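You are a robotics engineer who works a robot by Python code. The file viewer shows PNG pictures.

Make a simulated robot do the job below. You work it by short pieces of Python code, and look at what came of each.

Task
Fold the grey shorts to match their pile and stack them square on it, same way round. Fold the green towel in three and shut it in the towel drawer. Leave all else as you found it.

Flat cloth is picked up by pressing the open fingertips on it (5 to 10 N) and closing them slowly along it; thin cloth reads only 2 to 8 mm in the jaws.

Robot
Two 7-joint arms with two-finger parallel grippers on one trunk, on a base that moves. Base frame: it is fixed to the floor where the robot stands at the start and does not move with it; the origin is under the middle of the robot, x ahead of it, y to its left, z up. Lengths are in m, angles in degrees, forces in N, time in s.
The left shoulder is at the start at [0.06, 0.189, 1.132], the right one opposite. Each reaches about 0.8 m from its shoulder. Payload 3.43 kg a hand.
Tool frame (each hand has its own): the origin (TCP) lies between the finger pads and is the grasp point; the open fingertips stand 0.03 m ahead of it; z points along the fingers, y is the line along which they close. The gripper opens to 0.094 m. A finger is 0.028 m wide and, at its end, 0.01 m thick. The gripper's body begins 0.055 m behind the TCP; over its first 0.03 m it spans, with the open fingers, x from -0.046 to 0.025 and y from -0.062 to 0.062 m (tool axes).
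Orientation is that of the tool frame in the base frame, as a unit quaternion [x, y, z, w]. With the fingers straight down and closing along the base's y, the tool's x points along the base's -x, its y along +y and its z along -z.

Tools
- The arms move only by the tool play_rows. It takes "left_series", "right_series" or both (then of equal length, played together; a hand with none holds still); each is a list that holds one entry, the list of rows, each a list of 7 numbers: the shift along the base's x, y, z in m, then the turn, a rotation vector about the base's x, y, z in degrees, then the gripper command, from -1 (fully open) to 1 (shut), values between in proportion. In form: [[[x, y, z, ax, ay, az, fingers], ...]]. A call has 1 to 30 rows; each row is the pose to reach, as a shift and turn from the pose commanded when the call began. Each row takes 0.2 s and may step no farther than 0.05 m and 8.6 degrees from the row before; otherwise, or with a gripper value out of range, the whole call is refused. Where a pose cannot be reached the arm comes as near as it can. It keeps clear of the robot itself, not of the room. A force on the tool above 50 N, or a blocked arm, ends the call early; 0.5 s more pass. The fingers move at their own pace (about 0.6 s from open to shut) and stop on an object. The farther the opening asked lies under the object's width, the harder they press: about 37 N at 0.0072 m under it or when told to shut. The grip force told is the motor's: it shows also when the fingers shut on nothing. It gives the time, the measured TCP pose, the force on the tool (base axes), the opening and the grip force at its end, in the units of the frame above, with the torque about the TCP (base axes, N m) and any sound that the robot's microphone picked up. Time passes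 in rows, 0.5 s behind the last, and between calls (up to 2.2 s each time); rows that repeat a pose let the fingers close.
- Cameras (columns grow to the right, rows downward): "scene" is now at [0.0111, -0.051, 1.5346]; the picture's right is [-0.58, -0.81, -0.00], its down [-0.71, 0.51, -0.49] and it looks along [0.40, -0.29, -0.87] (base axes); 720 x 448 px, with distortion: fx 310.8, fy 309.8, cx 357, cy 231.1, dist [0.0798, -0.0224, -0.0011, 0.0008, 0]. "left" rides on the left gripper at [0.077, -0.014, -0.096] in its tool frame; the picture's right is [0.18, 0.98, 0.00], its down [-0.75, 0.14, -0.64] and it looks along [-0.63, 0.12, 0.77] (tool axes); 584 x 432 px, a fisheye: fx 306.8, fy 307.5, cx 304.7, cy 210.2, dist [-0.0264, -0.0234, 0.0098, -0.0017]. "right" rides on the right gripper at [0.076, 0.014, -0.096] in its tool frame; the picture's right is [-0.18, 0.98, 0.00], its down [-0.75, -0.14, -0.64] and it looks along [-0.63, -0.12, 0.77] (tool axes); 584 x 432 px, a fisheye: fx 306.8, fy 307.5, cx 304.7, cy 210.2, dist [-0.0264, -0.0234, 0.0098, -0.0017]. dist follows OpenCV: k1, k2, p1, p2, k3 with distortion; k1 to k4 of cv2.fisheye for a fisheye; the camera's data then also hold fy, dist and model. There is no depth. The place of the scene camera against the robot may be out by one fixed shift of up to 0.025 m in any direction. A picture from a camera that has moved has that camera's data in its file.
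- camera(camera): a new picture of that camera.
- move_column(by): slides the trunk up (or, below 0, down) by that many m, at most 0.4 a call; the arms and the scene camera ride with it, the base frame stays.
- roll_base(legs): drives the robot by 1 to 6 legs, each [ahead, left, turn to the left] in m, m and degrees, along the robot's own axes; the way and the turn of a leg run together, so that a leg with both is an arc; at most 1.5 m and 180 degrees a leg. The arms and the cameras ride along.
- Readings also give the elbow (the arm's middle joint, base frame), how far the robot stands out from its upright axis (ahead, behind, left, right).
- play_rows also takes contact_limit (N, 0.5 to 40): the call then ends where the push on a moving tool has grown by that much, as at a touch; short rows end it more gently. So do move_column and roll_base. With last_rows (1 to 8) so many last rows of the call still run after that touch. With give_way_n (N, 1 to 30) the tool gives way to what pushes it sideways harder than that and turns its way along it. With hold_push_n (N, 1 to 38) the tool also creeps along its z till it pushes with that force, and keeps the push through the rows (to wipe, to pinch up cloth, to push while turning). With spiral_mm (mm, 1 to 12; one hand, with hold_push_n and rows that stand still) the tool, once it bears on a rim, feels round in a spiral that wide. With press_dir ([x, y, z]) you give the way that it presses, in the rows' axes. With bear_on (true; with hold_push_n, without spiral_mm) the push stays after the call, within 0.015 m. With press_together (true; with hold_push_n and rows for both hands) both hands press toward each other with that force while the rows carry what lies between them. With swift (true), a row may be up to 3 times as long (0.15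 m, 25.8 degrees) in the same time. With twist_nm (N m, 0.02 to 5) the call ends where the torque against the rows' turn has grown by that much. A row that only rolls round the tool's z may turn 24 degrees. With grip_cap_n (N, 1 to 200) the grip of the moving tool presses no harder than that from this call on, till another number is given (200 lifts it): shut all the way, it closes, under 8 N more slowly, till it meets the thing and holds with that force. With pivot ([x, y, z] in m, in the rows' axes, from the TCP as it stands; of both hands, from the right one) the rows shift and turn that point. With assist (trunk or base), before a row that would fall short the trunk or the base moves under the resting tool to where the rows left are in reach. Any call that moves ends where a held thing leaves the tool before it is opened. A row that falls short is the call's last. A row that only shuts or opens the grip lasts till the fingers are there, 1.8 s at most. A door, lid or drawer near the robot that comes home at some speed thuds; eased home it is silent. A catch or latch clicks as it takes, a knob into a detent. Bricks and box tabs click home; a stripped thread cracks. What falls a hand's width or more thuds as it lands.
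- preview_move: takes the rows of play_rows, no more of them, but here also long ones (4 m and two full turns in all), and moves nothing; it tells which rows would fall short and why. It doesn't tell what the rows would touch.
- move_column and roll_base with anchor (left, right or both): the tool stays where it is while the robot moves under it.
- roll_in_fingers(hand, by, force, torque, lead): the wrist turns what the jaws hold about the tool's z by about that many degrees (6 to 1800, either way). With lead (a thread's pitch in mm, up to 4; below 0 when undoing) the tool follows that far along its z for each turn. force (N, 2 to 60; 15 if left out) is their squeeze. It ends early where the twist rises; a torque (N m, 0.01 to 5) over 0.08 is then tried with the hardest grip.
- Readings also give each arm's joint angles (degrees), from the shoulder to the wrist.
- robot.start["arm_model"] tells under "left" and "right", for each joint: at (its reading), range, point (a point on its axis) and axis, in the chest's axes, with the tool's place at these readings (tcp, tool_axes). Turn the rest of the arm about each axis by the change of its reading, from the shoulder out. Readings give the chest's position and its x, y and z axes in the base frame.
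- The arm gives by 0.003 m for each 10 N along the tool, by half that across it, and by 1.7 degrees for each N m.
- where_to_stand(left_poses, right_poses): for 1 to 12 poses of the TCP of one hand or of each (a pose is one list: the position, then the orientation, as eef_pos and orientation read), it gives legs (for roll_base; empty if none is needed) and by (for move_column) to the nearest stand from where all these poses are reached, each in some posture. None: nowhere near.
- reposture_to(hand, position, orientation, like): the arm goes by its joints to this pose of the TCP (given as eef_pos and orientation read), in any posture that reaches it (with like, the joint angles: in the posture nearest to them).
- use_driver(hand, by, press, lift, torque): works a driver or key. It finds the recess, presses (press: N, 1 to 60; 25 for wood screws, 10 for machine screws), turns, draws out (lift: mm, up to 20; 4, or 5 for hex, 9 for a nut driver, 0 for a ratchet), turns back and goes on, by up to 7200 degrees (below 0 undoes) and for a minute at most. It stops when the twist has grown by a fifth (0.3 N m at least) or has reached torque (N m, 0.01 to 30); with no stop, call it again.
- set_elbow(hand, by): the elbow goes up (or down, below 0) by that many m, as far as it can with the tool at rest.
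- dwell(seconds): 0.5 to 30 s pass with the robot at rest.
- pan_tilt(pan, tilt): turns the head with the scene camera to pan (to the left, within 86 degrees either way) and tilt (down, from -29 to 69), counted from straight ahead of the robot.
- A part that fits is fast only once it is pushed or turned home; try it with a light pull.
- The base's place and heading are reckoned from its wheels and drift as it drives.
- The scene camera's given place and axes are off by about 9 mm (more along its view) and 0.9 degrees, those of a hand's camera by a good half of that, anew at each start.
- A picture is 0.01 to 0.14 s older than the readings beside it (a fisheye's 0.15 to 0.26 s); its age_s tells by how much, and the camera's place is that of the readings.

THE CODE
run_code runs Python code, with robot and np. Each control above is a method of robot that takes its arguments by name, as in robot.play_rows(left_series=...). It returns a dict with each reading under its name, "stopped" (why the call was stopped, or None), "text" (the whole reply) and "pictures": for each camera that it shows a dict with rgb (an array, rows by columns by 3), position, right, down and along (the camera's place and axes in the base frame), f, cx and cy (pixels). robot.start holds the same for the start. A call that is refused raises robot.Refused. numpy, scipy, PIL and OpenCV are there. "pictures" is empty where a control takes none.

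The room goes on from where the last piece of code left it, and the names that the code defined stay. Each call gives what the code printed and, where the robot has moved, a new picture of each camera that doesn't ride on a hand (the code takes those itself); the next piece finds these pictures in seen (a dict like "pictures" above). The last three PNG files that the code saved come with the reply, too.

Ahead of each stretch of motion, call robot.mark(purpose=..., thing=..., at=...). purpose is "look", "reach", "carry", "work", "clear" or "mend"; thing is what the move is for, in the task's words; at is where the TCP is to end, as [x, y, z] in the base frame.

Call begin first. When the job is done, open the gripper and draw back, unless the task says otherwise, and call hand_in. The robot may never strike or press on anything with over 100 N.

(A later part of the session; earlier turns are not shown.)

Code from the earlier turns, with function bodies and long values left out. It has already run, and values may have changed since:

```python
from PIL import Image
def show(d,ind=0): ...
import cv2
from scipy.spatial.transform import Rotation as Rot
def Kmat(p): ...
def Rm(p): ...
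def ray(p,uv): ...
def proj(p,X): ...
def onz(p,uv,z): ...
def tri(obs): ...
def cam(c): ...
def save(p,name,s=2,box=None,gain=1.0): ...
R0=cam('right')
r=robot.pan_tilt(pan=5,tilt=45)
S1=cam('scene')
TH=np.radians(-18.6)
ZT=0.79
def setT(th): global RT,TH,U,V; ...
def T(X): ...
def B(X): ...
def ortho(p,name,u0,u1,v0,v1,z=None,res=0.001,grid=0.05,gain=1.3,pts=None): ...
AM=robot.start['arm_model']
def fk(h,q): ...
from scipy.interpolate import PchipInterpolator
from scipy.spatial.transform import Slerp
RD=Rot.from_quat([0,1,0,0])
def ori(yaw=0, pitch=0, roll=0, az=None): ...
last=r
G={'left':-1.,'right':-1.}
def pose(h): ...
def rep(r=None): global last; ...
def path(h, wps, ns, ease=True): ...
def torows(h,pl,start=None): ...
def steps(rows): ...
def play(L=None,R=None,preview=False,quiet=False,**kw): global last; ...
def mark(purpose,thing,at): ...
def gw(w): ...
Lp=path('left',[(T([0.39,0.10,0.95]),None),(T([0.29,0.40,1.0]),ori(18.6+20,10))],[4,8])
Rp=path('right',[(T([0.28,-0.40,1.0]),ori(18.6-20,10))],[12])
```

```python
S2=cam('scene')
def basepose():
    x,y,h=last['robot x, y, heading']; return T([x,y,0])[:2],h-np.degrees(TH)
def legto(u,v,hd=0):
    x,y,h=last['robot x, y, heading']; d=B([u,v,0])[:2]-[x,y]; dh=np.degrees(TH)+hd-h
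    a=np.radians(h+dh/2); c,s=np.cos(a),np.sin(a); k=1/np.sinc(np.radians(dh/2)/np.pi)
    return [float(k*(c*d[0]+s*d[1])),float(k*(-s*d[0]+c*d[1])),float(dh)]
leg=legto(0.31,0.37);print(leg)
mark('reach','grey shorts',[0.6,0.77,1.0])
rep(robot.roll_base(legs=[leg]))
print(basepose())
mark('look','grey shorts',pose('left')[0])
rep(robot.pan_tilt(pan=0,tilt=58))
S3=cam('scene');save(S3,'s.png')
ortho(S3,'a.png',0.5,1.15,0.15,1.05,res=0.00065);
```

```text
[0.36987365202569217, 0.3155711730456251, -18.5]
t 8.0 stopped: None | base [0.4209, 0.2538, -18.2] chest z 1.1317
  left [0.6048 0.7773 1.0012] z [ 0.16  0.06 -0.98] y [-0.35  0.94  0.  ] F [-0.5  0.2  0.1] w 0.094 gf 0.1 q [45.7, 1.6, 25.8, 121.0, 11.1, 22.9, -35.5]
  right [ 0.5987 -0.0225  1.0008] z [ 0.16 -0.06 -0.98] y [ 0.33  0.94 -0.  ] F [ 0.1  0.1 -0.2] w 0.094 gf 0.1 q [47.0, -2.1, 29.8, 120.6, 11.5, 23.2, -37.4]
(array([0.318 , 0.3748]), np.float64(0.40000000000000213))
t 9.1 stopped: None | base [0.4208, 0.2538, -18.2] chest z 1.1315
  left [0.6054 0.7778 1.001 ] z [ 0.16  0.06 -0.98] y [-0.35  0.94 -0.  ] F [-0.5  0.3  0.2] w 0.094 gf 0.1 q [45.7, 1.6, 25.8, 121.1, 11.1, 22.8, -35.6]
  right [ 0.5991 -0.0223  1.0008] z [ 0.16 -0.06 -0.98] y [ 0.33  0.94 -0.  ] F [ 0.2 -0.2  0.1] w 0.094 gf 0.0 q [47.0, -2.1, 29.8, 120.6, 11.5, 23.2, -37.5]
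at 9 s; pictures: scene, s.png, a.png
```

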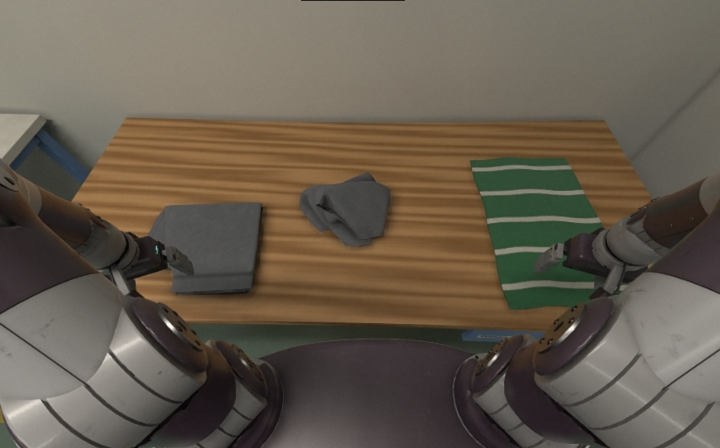

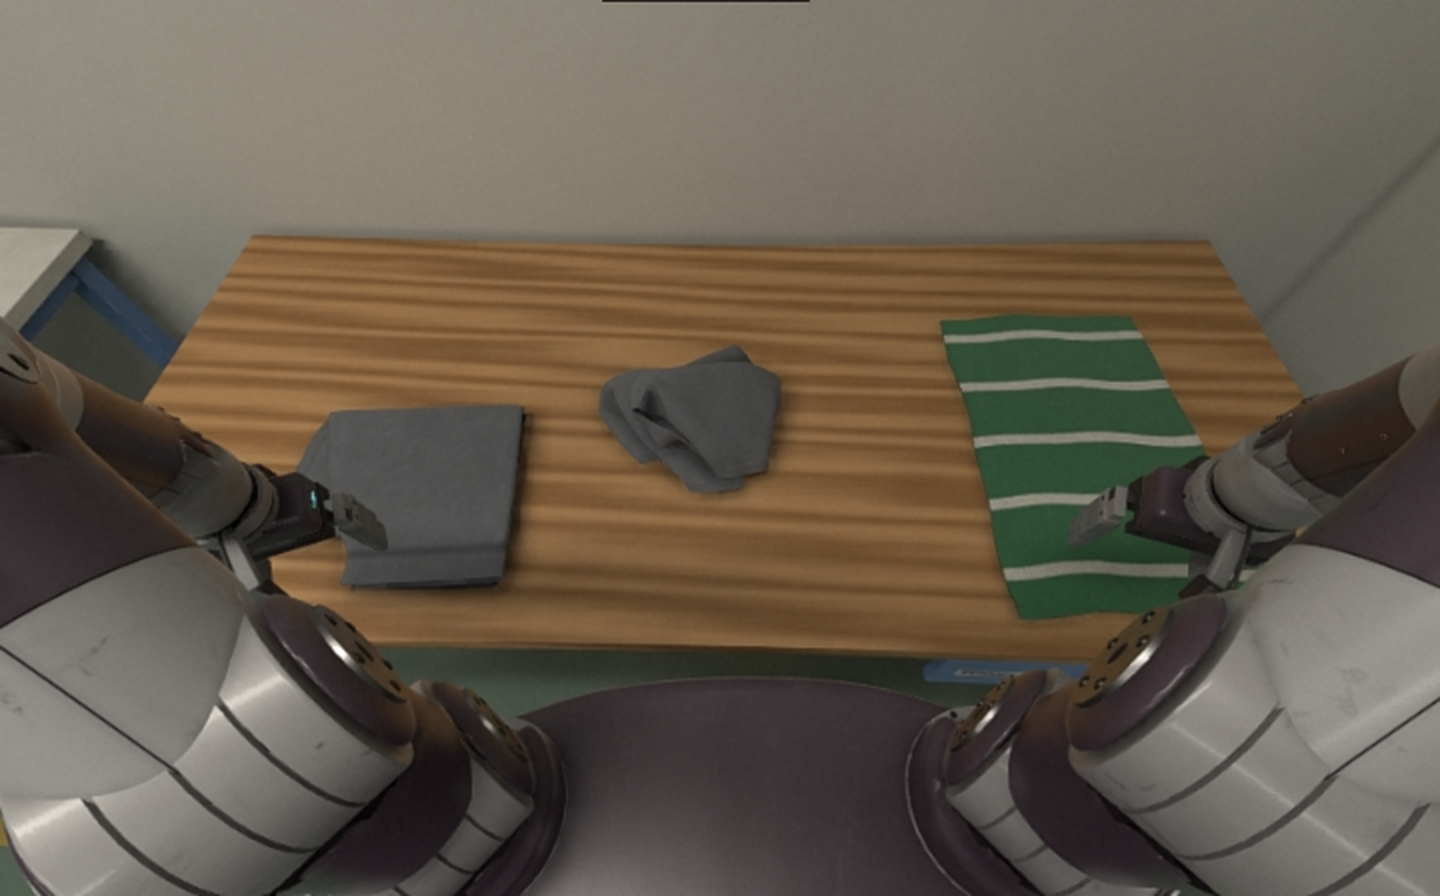

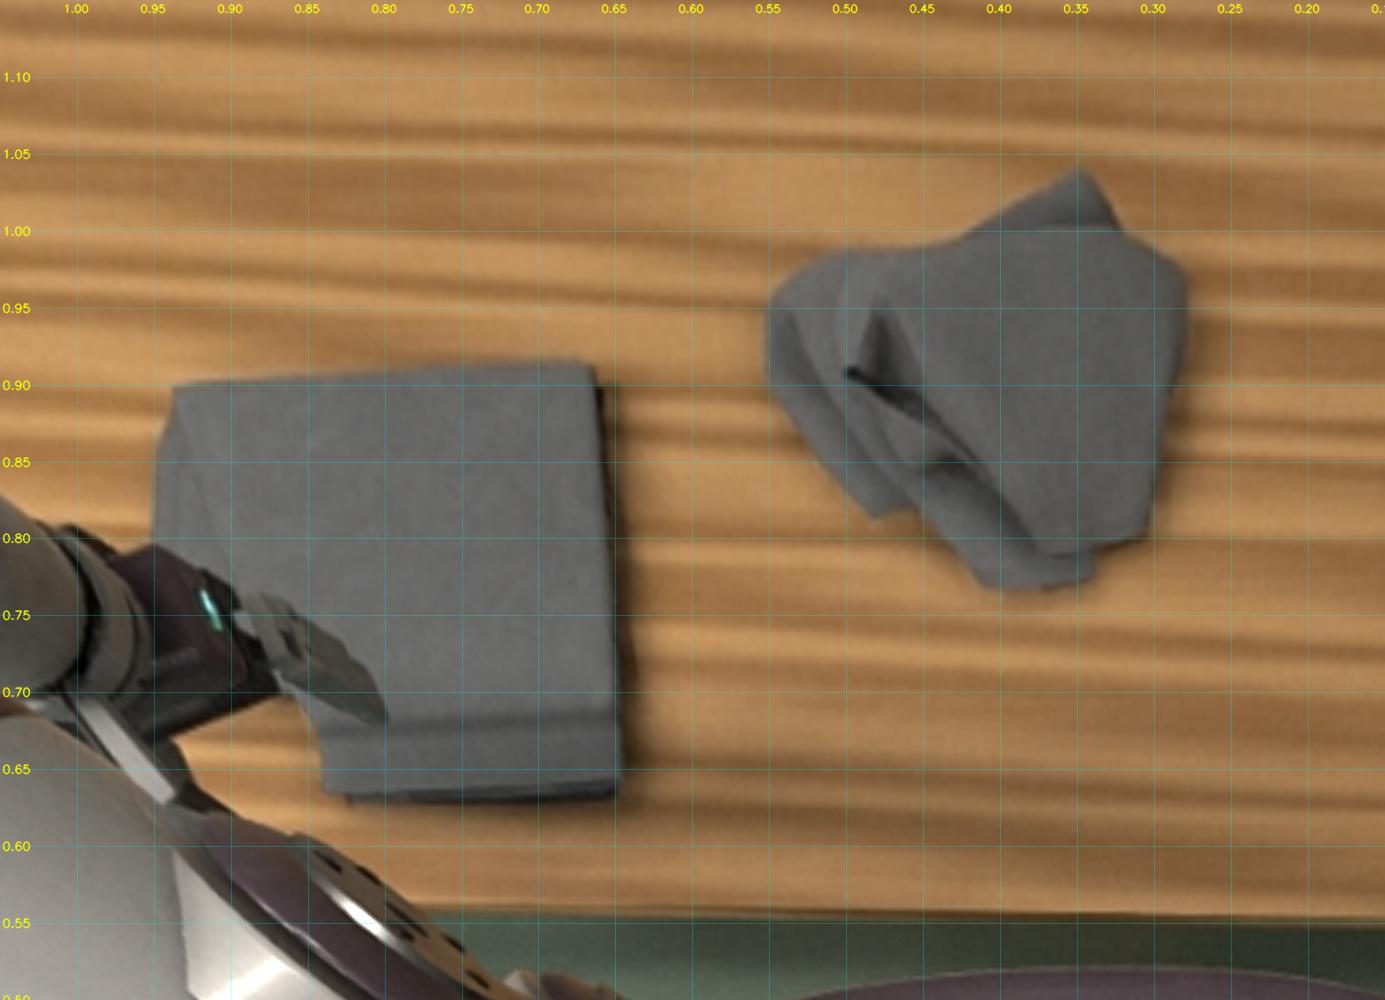

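```python
L3=cam('left');R3=cam('right')
def up(p,name,s=2,gain=1.4,box=None):
    a=p['rgb']
    if box: a=a[box[1]:box[3],box[0]:box[2]]
    save(np.ascontiguousarray(a[::-1,::-1]),name,s,gain=gain)
up(L3,'l.png',2.2);up(R3,'r.png')
def enh(p,name,box,s=8,lo=40,hi=110,flip=False):
    a=p['rgb'][box[1]:box[3],box[0]:box[2]].astype(float)
    if flip: a=a[::-1,::-1]
    a=np.clip((a-lo)/(hi-lo)*255,0,255).astype(np.uint8)
    save(np.ascontiguousarray(a),name,s)
enh(S3,'a.png',(290,165,400,255),10,30,110)
```

```text
at 9 s; pictures: l.png, r.png, a.png
```

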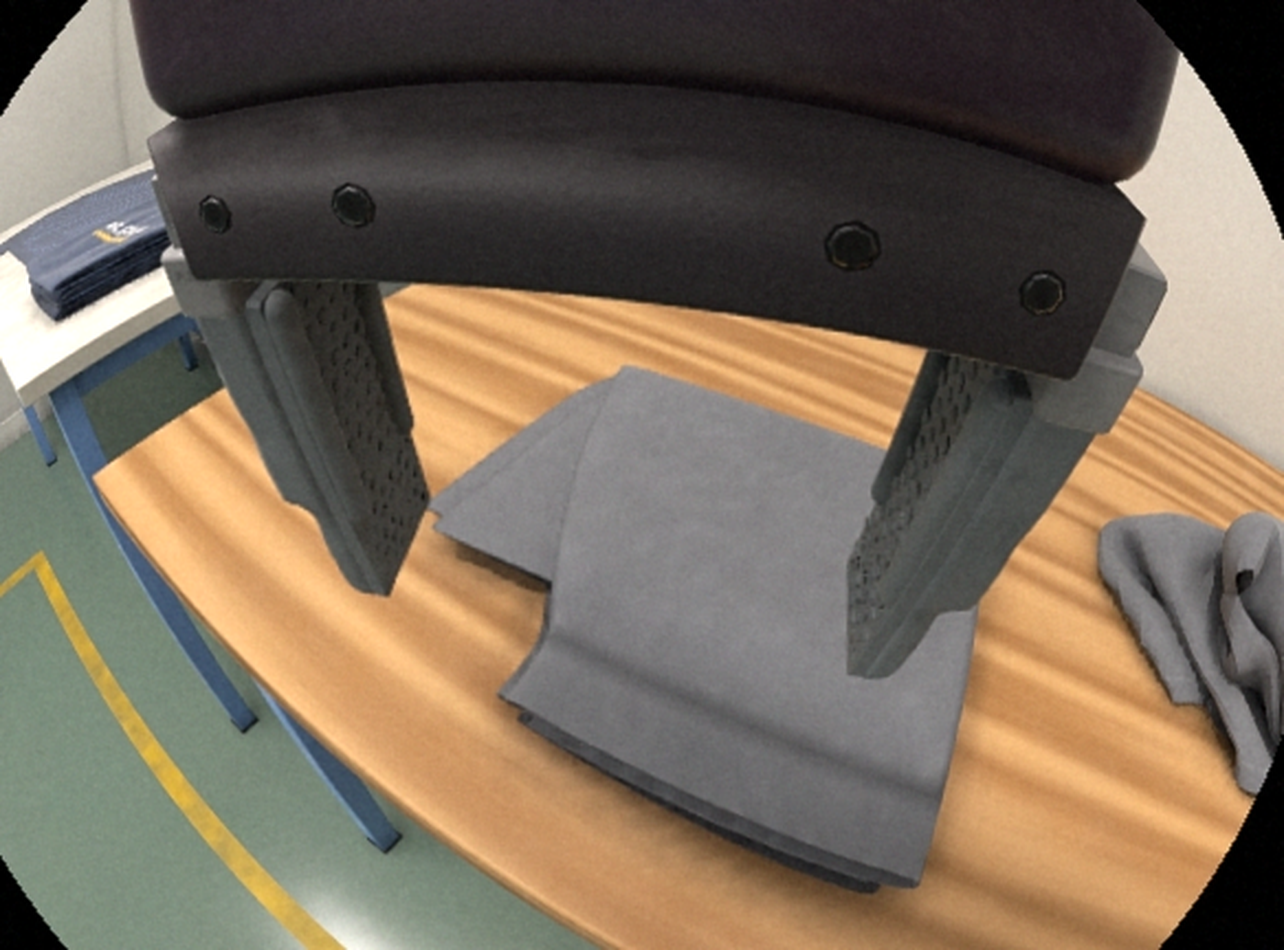

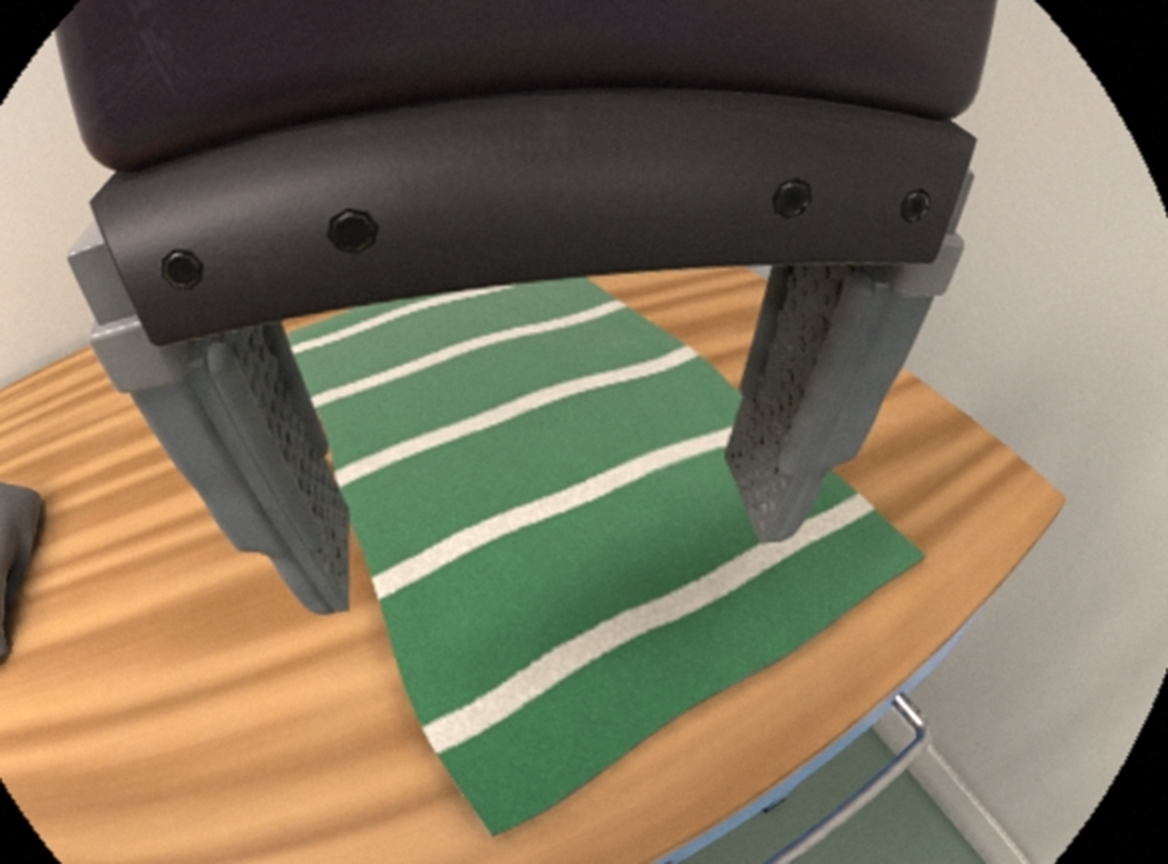

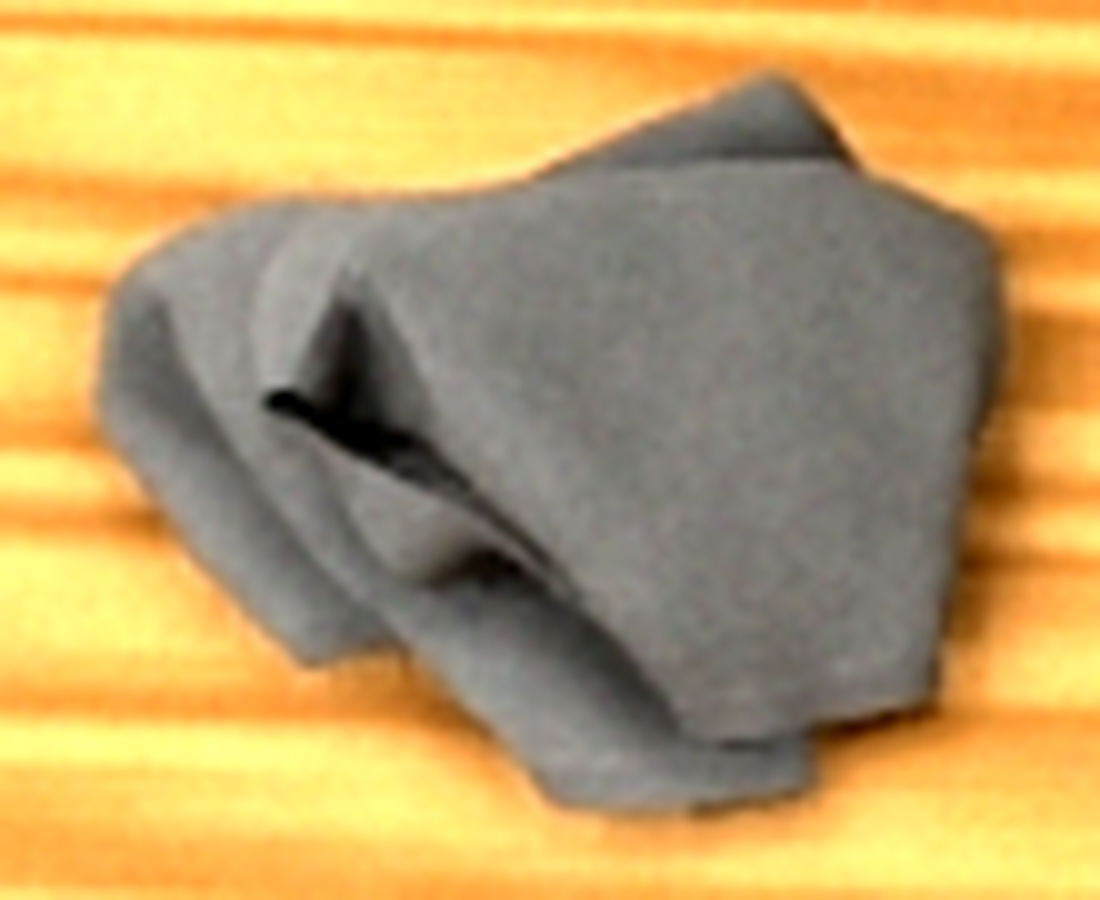

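```python
def fl(p,x,y,s):  # pixel in the flipped, scaled view -> raw pixel
    H,W=p['rgb'].shape[:2]; return (W-1-((x+.5)/s-.5),H-1-((y+.5)/s-.5))
enh(L3,'b.png',(120,10,410,280),4.5,20,150,True)
enh(S3,'a.png',(140,190,280,305),8,20,120)
ortho(L3,'c.png',0.55,1.0,0.58,1.03,z=0.815,res=0.0005);
for nm,a,b in [('waist L',(500,696),(171,291)),('waist R',(918,884),(250.5,290.5)),('fold L',(623,367),(165,206))]:
    X,e=tri([(L3,fl(L3,*a,2.2)),(S3,b)]);print(nm,T(X),e)
X,e=tri([(R3,fl(R3,495,835,2)),(S3,(510,309))]);print('towel NL',T(X),e)
X,e=tri([(S2,(440.5,299.5)),(S3,(510,309))]);print('towel NL',T(X),e)
X,e=tri([(S2,(469,198.5)),(S3,(470.5,160.5))]);print('towel FL',T(X),e)
X,e=tri([(S2,(250.5,123)),(S3,(125.5,117.5))]);print('table FL',T(X),e)
X,e=tri([(S2,(616,200.5)),(S3,(605,120.5))]);print('table FR',T(X),e)
```

```text
waist L [0.6828 0.9007 0.699 ] [0.0112, 0.0112]
waist R [0.6425 0.6425 0.8021] [0.0097, 0.0097]
fold L [0.8498 0.9001 0.8603] [0.0125, 0.0125]
towel NL [0.5849 0.0225 0.8184] [0.0008, 0.0008]
towel NL [0.5985 0.0032 0.7777] [0.0009, 0.0009]
towel FL [1.0957 0.0073 0.7815] [0.0009, 0.0009]
table FL [1.3611 1.2624 0.7229] [0.0001, 0.0001]
table FR [ 1.2804 -0.4823  0.7844] [0.0029, 0.0029]
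at 9 s; pictures: b.png, a.png, c.png
```

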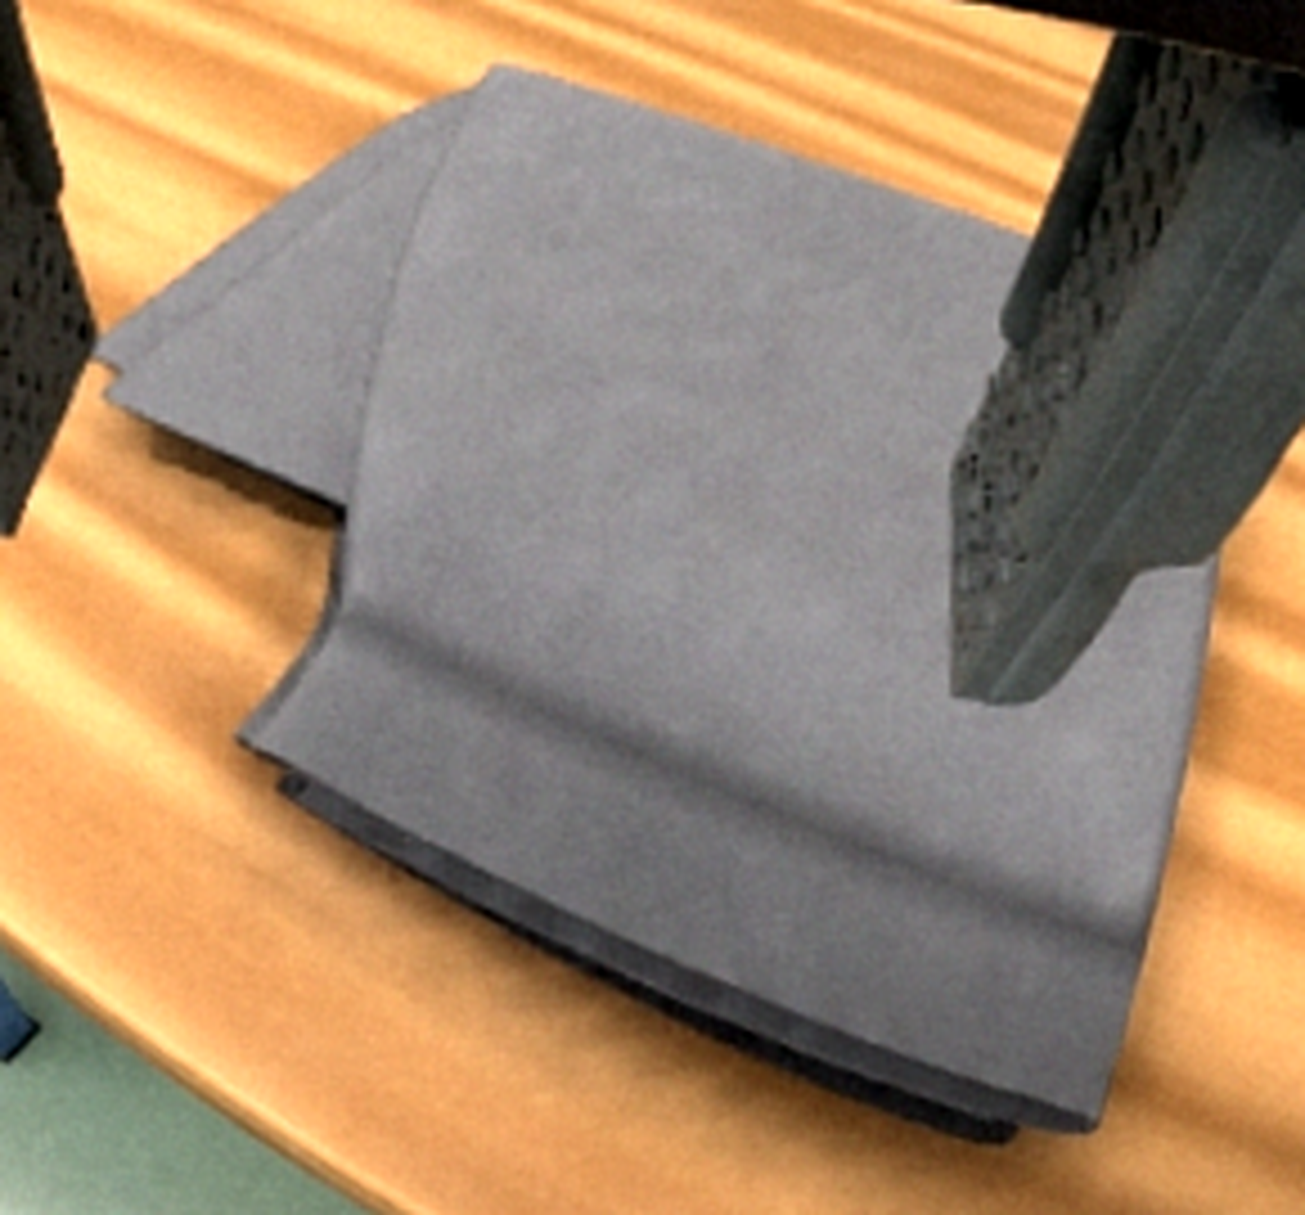

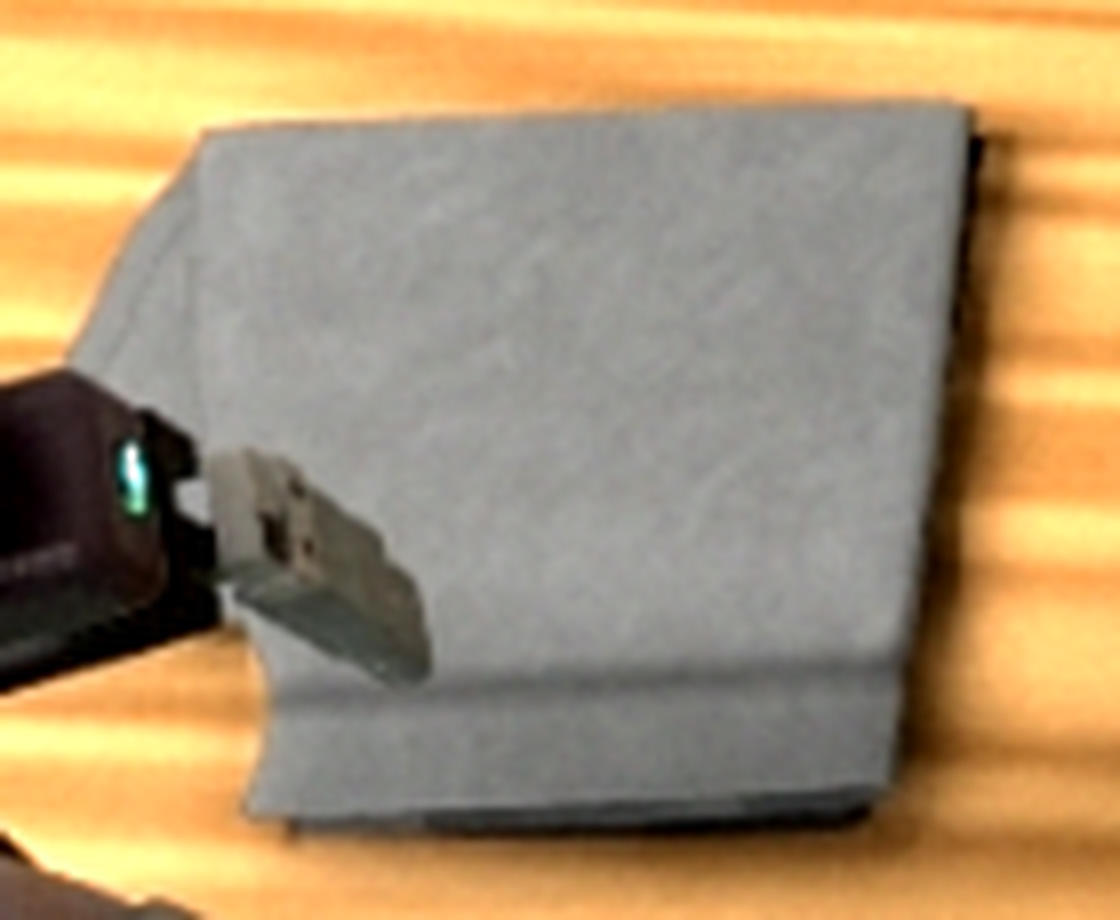

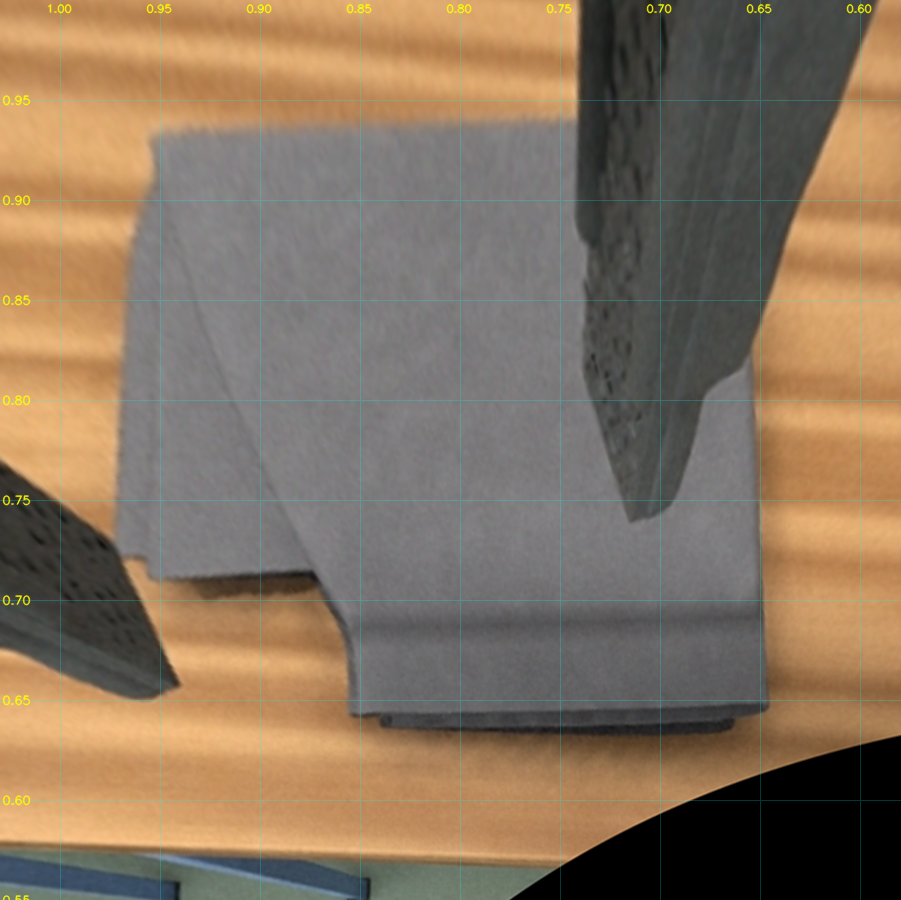

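```python
Rp=path('right',[([0.73,0.30,0.93],ori(15,0),gw(0.07))],[9])
play(R=Rp,preview=True)
mark('reach','grey shorts',[0.73,0.30,0.93])
play(R=Rp)
robot.dwell(seconds=0.5) if False else None
R4=cam('right');S4=cam('scene')
up(R4,'r.png',2.3,1.5)
ortho(R4,'a.png',0.7,1.1,0.2,0.62,z=0.79,res=0.00045,gain=1.5);
```

```text
steps [(np.float64(0.0394), np.float64(3.97))] 9 every row is in reach
t 12.1 stopped: None | base [0.4208, 0.2538, -18.2] chest z 1.1316
  left [0.6061 0.7783 1.0005] z [ 0.16  0.06 -0.98] y [-0.35  0.94 -0.  ] F [0.1 0.7 0.4] w 0.094 gf 0.1 q [45.7, 1.6, 25.8, 121.1, 11.1, 22.8, -35.6]
  right [0.7312 0.2997 0.9297] z [-0.  0. -1.] y [-0.25  0.97  0.  ] F [-0.   0.1 -0.1] w 0.07 gf 0.0 q [-17.4, 22.4, 27.7, 100.4, 0.4, 29.5, 2.7]
  >> right joints allow a turn about the tool's z of: [170.0, -170.0]
at 12 s; pictures: scene, r.png, a.png
```

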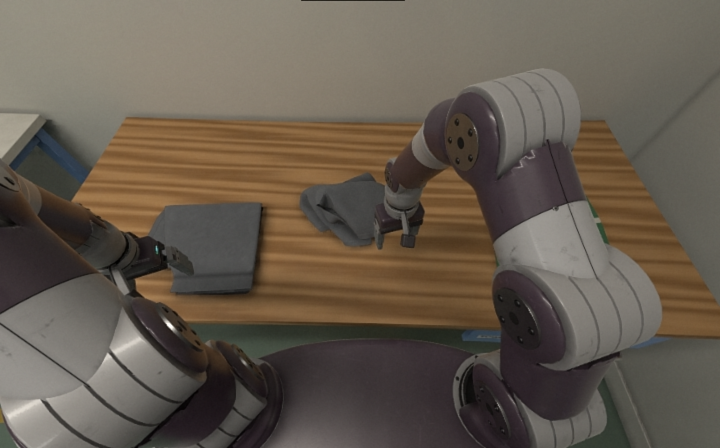

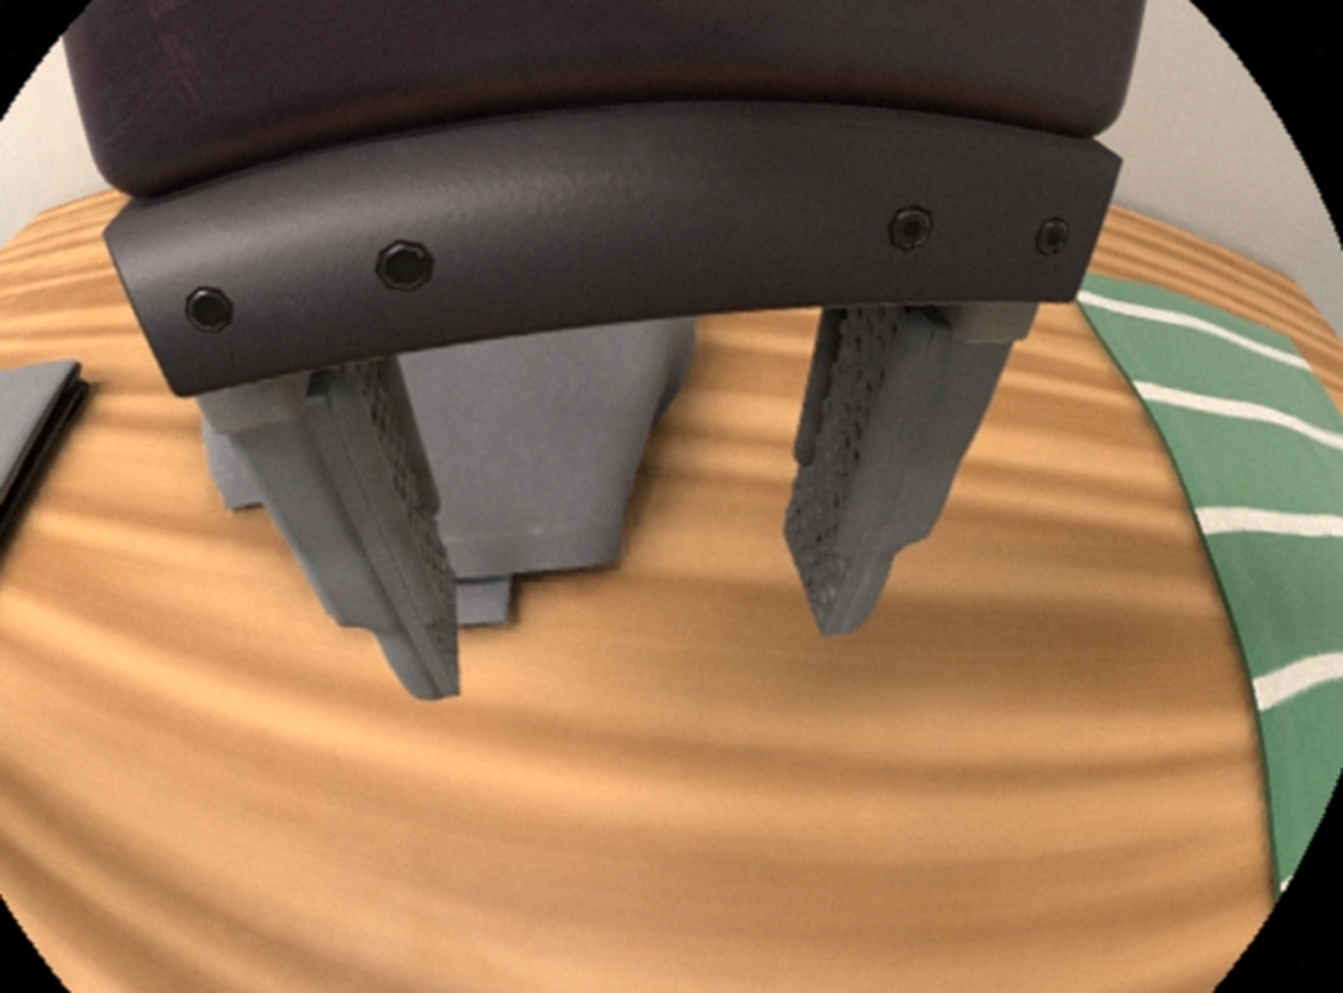

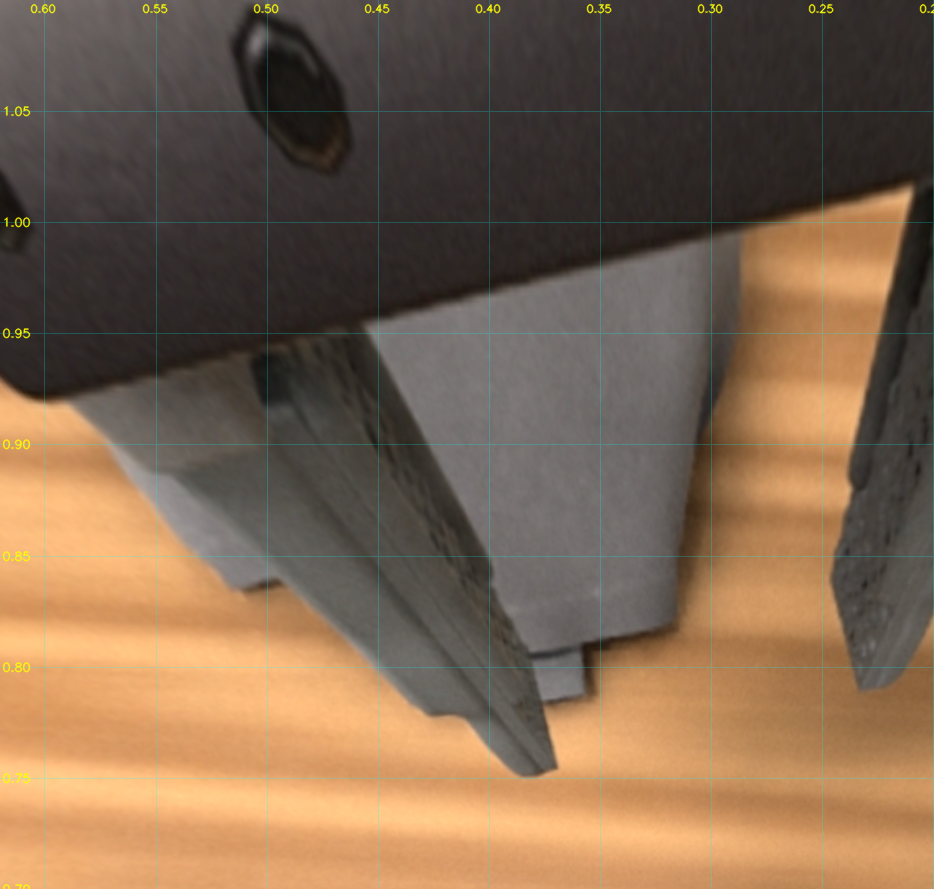

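```python
def hp(p,name,box,s=6,k=8,flip=True,sig=6):
    a=p['rgb'][::-1,::-1] if flip else p['rgb']
    g=a.astype(float).mean(2); d=cv2.GaussianBlur(g,(0,0),0.7)-cv2.GaussianBlur(g,(0,0),sig)
    o=np.clip(128+k*d+0.5*(g-90),0,255).astype(np.uint8)[box[1]:box[3],box[0]:box[2]]
    save(np.ascontiguousarray(o),name,s)
hp(R4,'a.png',(170,130,320,290),6,14)
hp(L3,'b.png',(180,150,460,420),4,14)
save(S4,'c.png',10,(360,180,440,260),1.8)
```

```text
at 12 s; pictures: a.png, b.png, c.png
```

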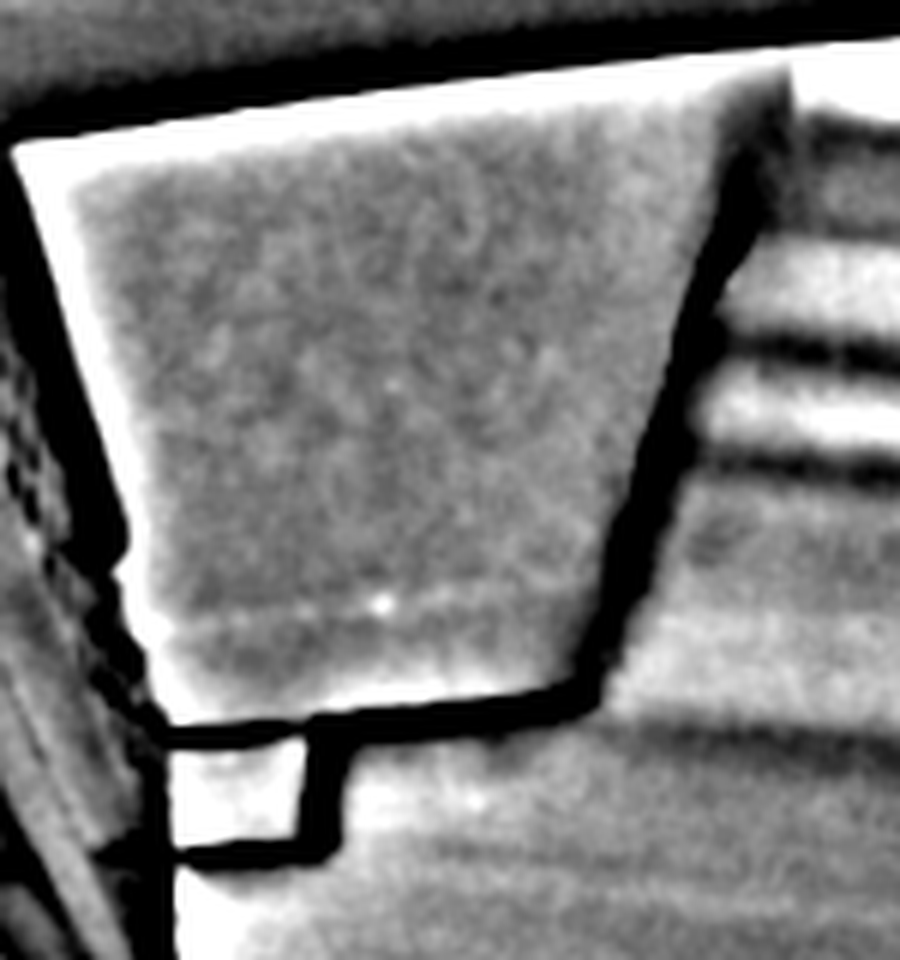

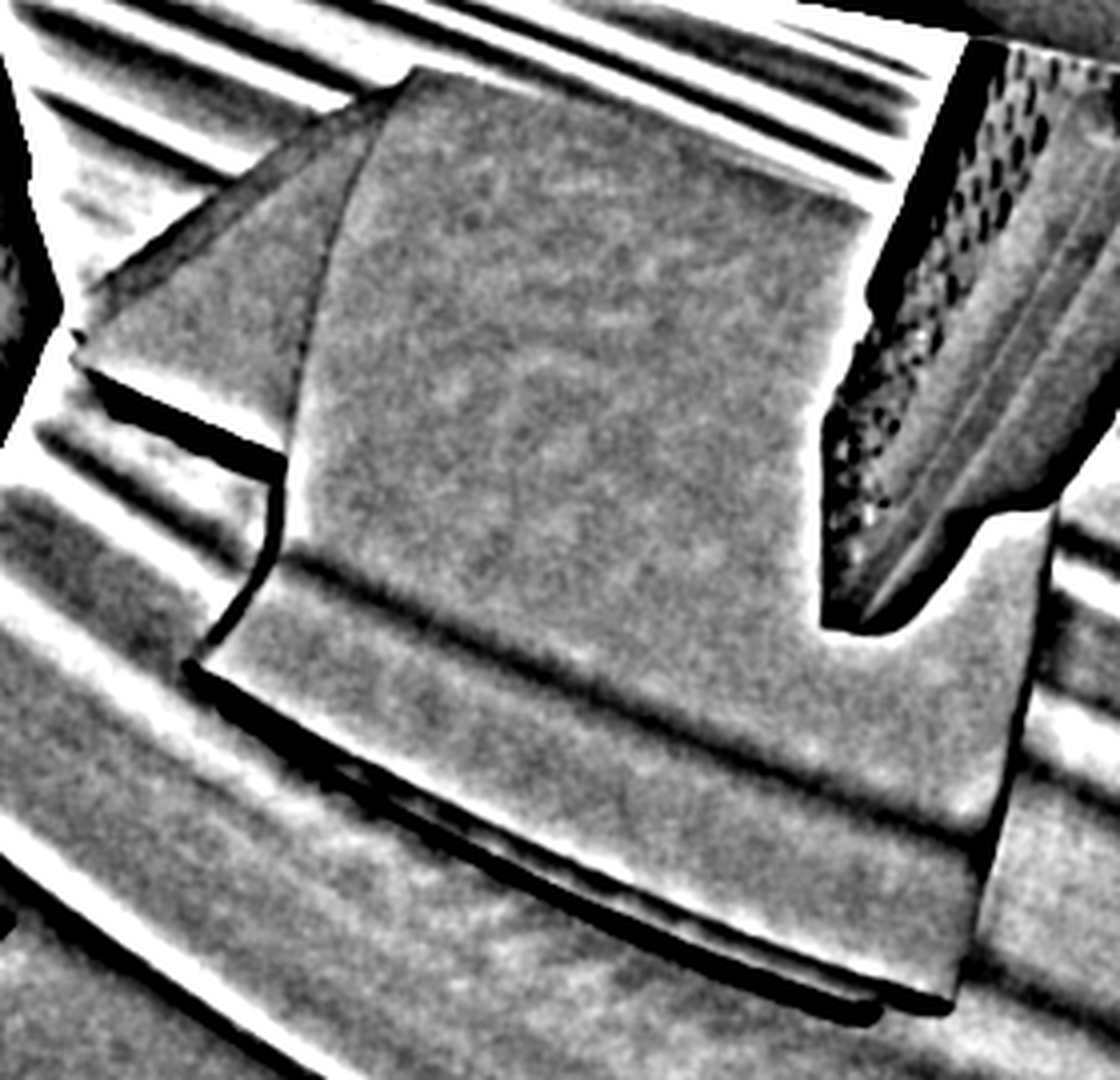

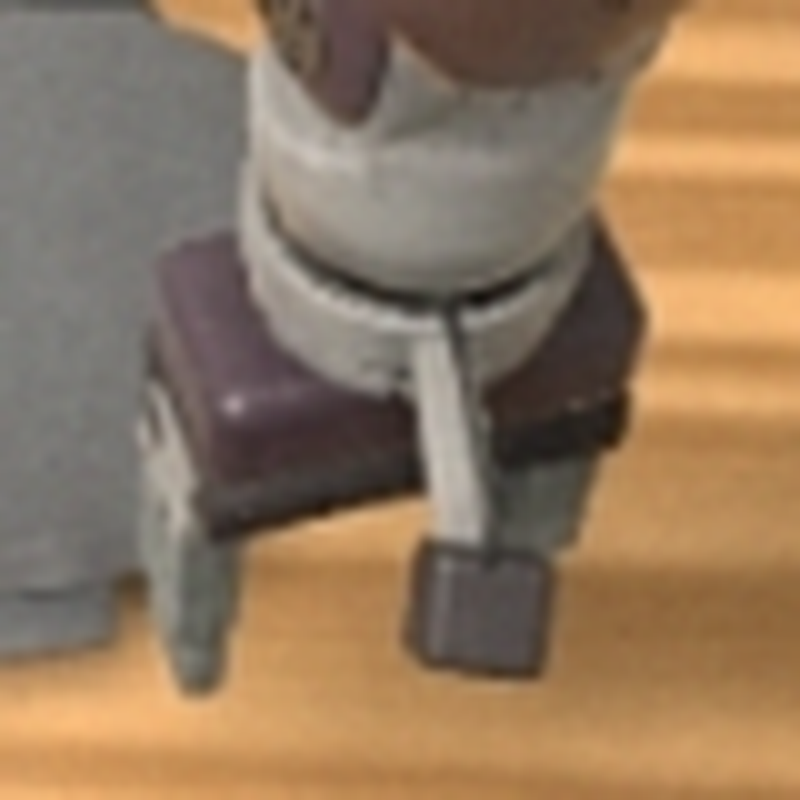

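```python
def tipsB(pos,quat,w):
    R=Rot.from_quat(quat).as_matrix();o=[]
    for sy in (1,-1):
        for sx in (1,-1):
            for t in (0,0.01): o.append(np.array(pos)+R@[sx*0.014,sy*(w/2+t),0.03])
    return np.array(o)
def overlay(p,X,name,box,s,gain=1.6):
    a=np.clip(p['rgb']*float(gain),0,255).astype(np.uint8)[box[1]:box[3],box[0]:box[2]]
    a=cv2.resize(a,None,fx=s,fy=s,interpolation=cv2.INTER_CUBIC)
    for q in proj(p,X): cv2.circle(a,(int((q[0]-box[0]+.5)*s),int((q[1]-box[1]+.5)*s)),3,(255,0,0),-1)
    if name: Image.fromarray(a).save(name)
    return a
st4=dict(last)
XR=tipsB(last['right_eef_pos'],last['right_orientation'],last['right_width']);XL=tipsB(last['left_eef_pos'],last['left_orientation'],last['left_width'])
a=overlay(S4,np.r_[XR,[R4['position']]],None,(360,190,430,260),10)
b=overlay(S4,np.r_[XL,[L3['position']]],None,(110,230,210,300),10)
Image.fromarray(np.hstack([b,a])).save('a.png')
overlay(R4,XR,'b.png',(170,100,440,260),5);
overlay(L3,XL,'c.png',(150,100,450,260),5);
```

```text
at 12 s; pictures: a.png, b.png, c.png
```

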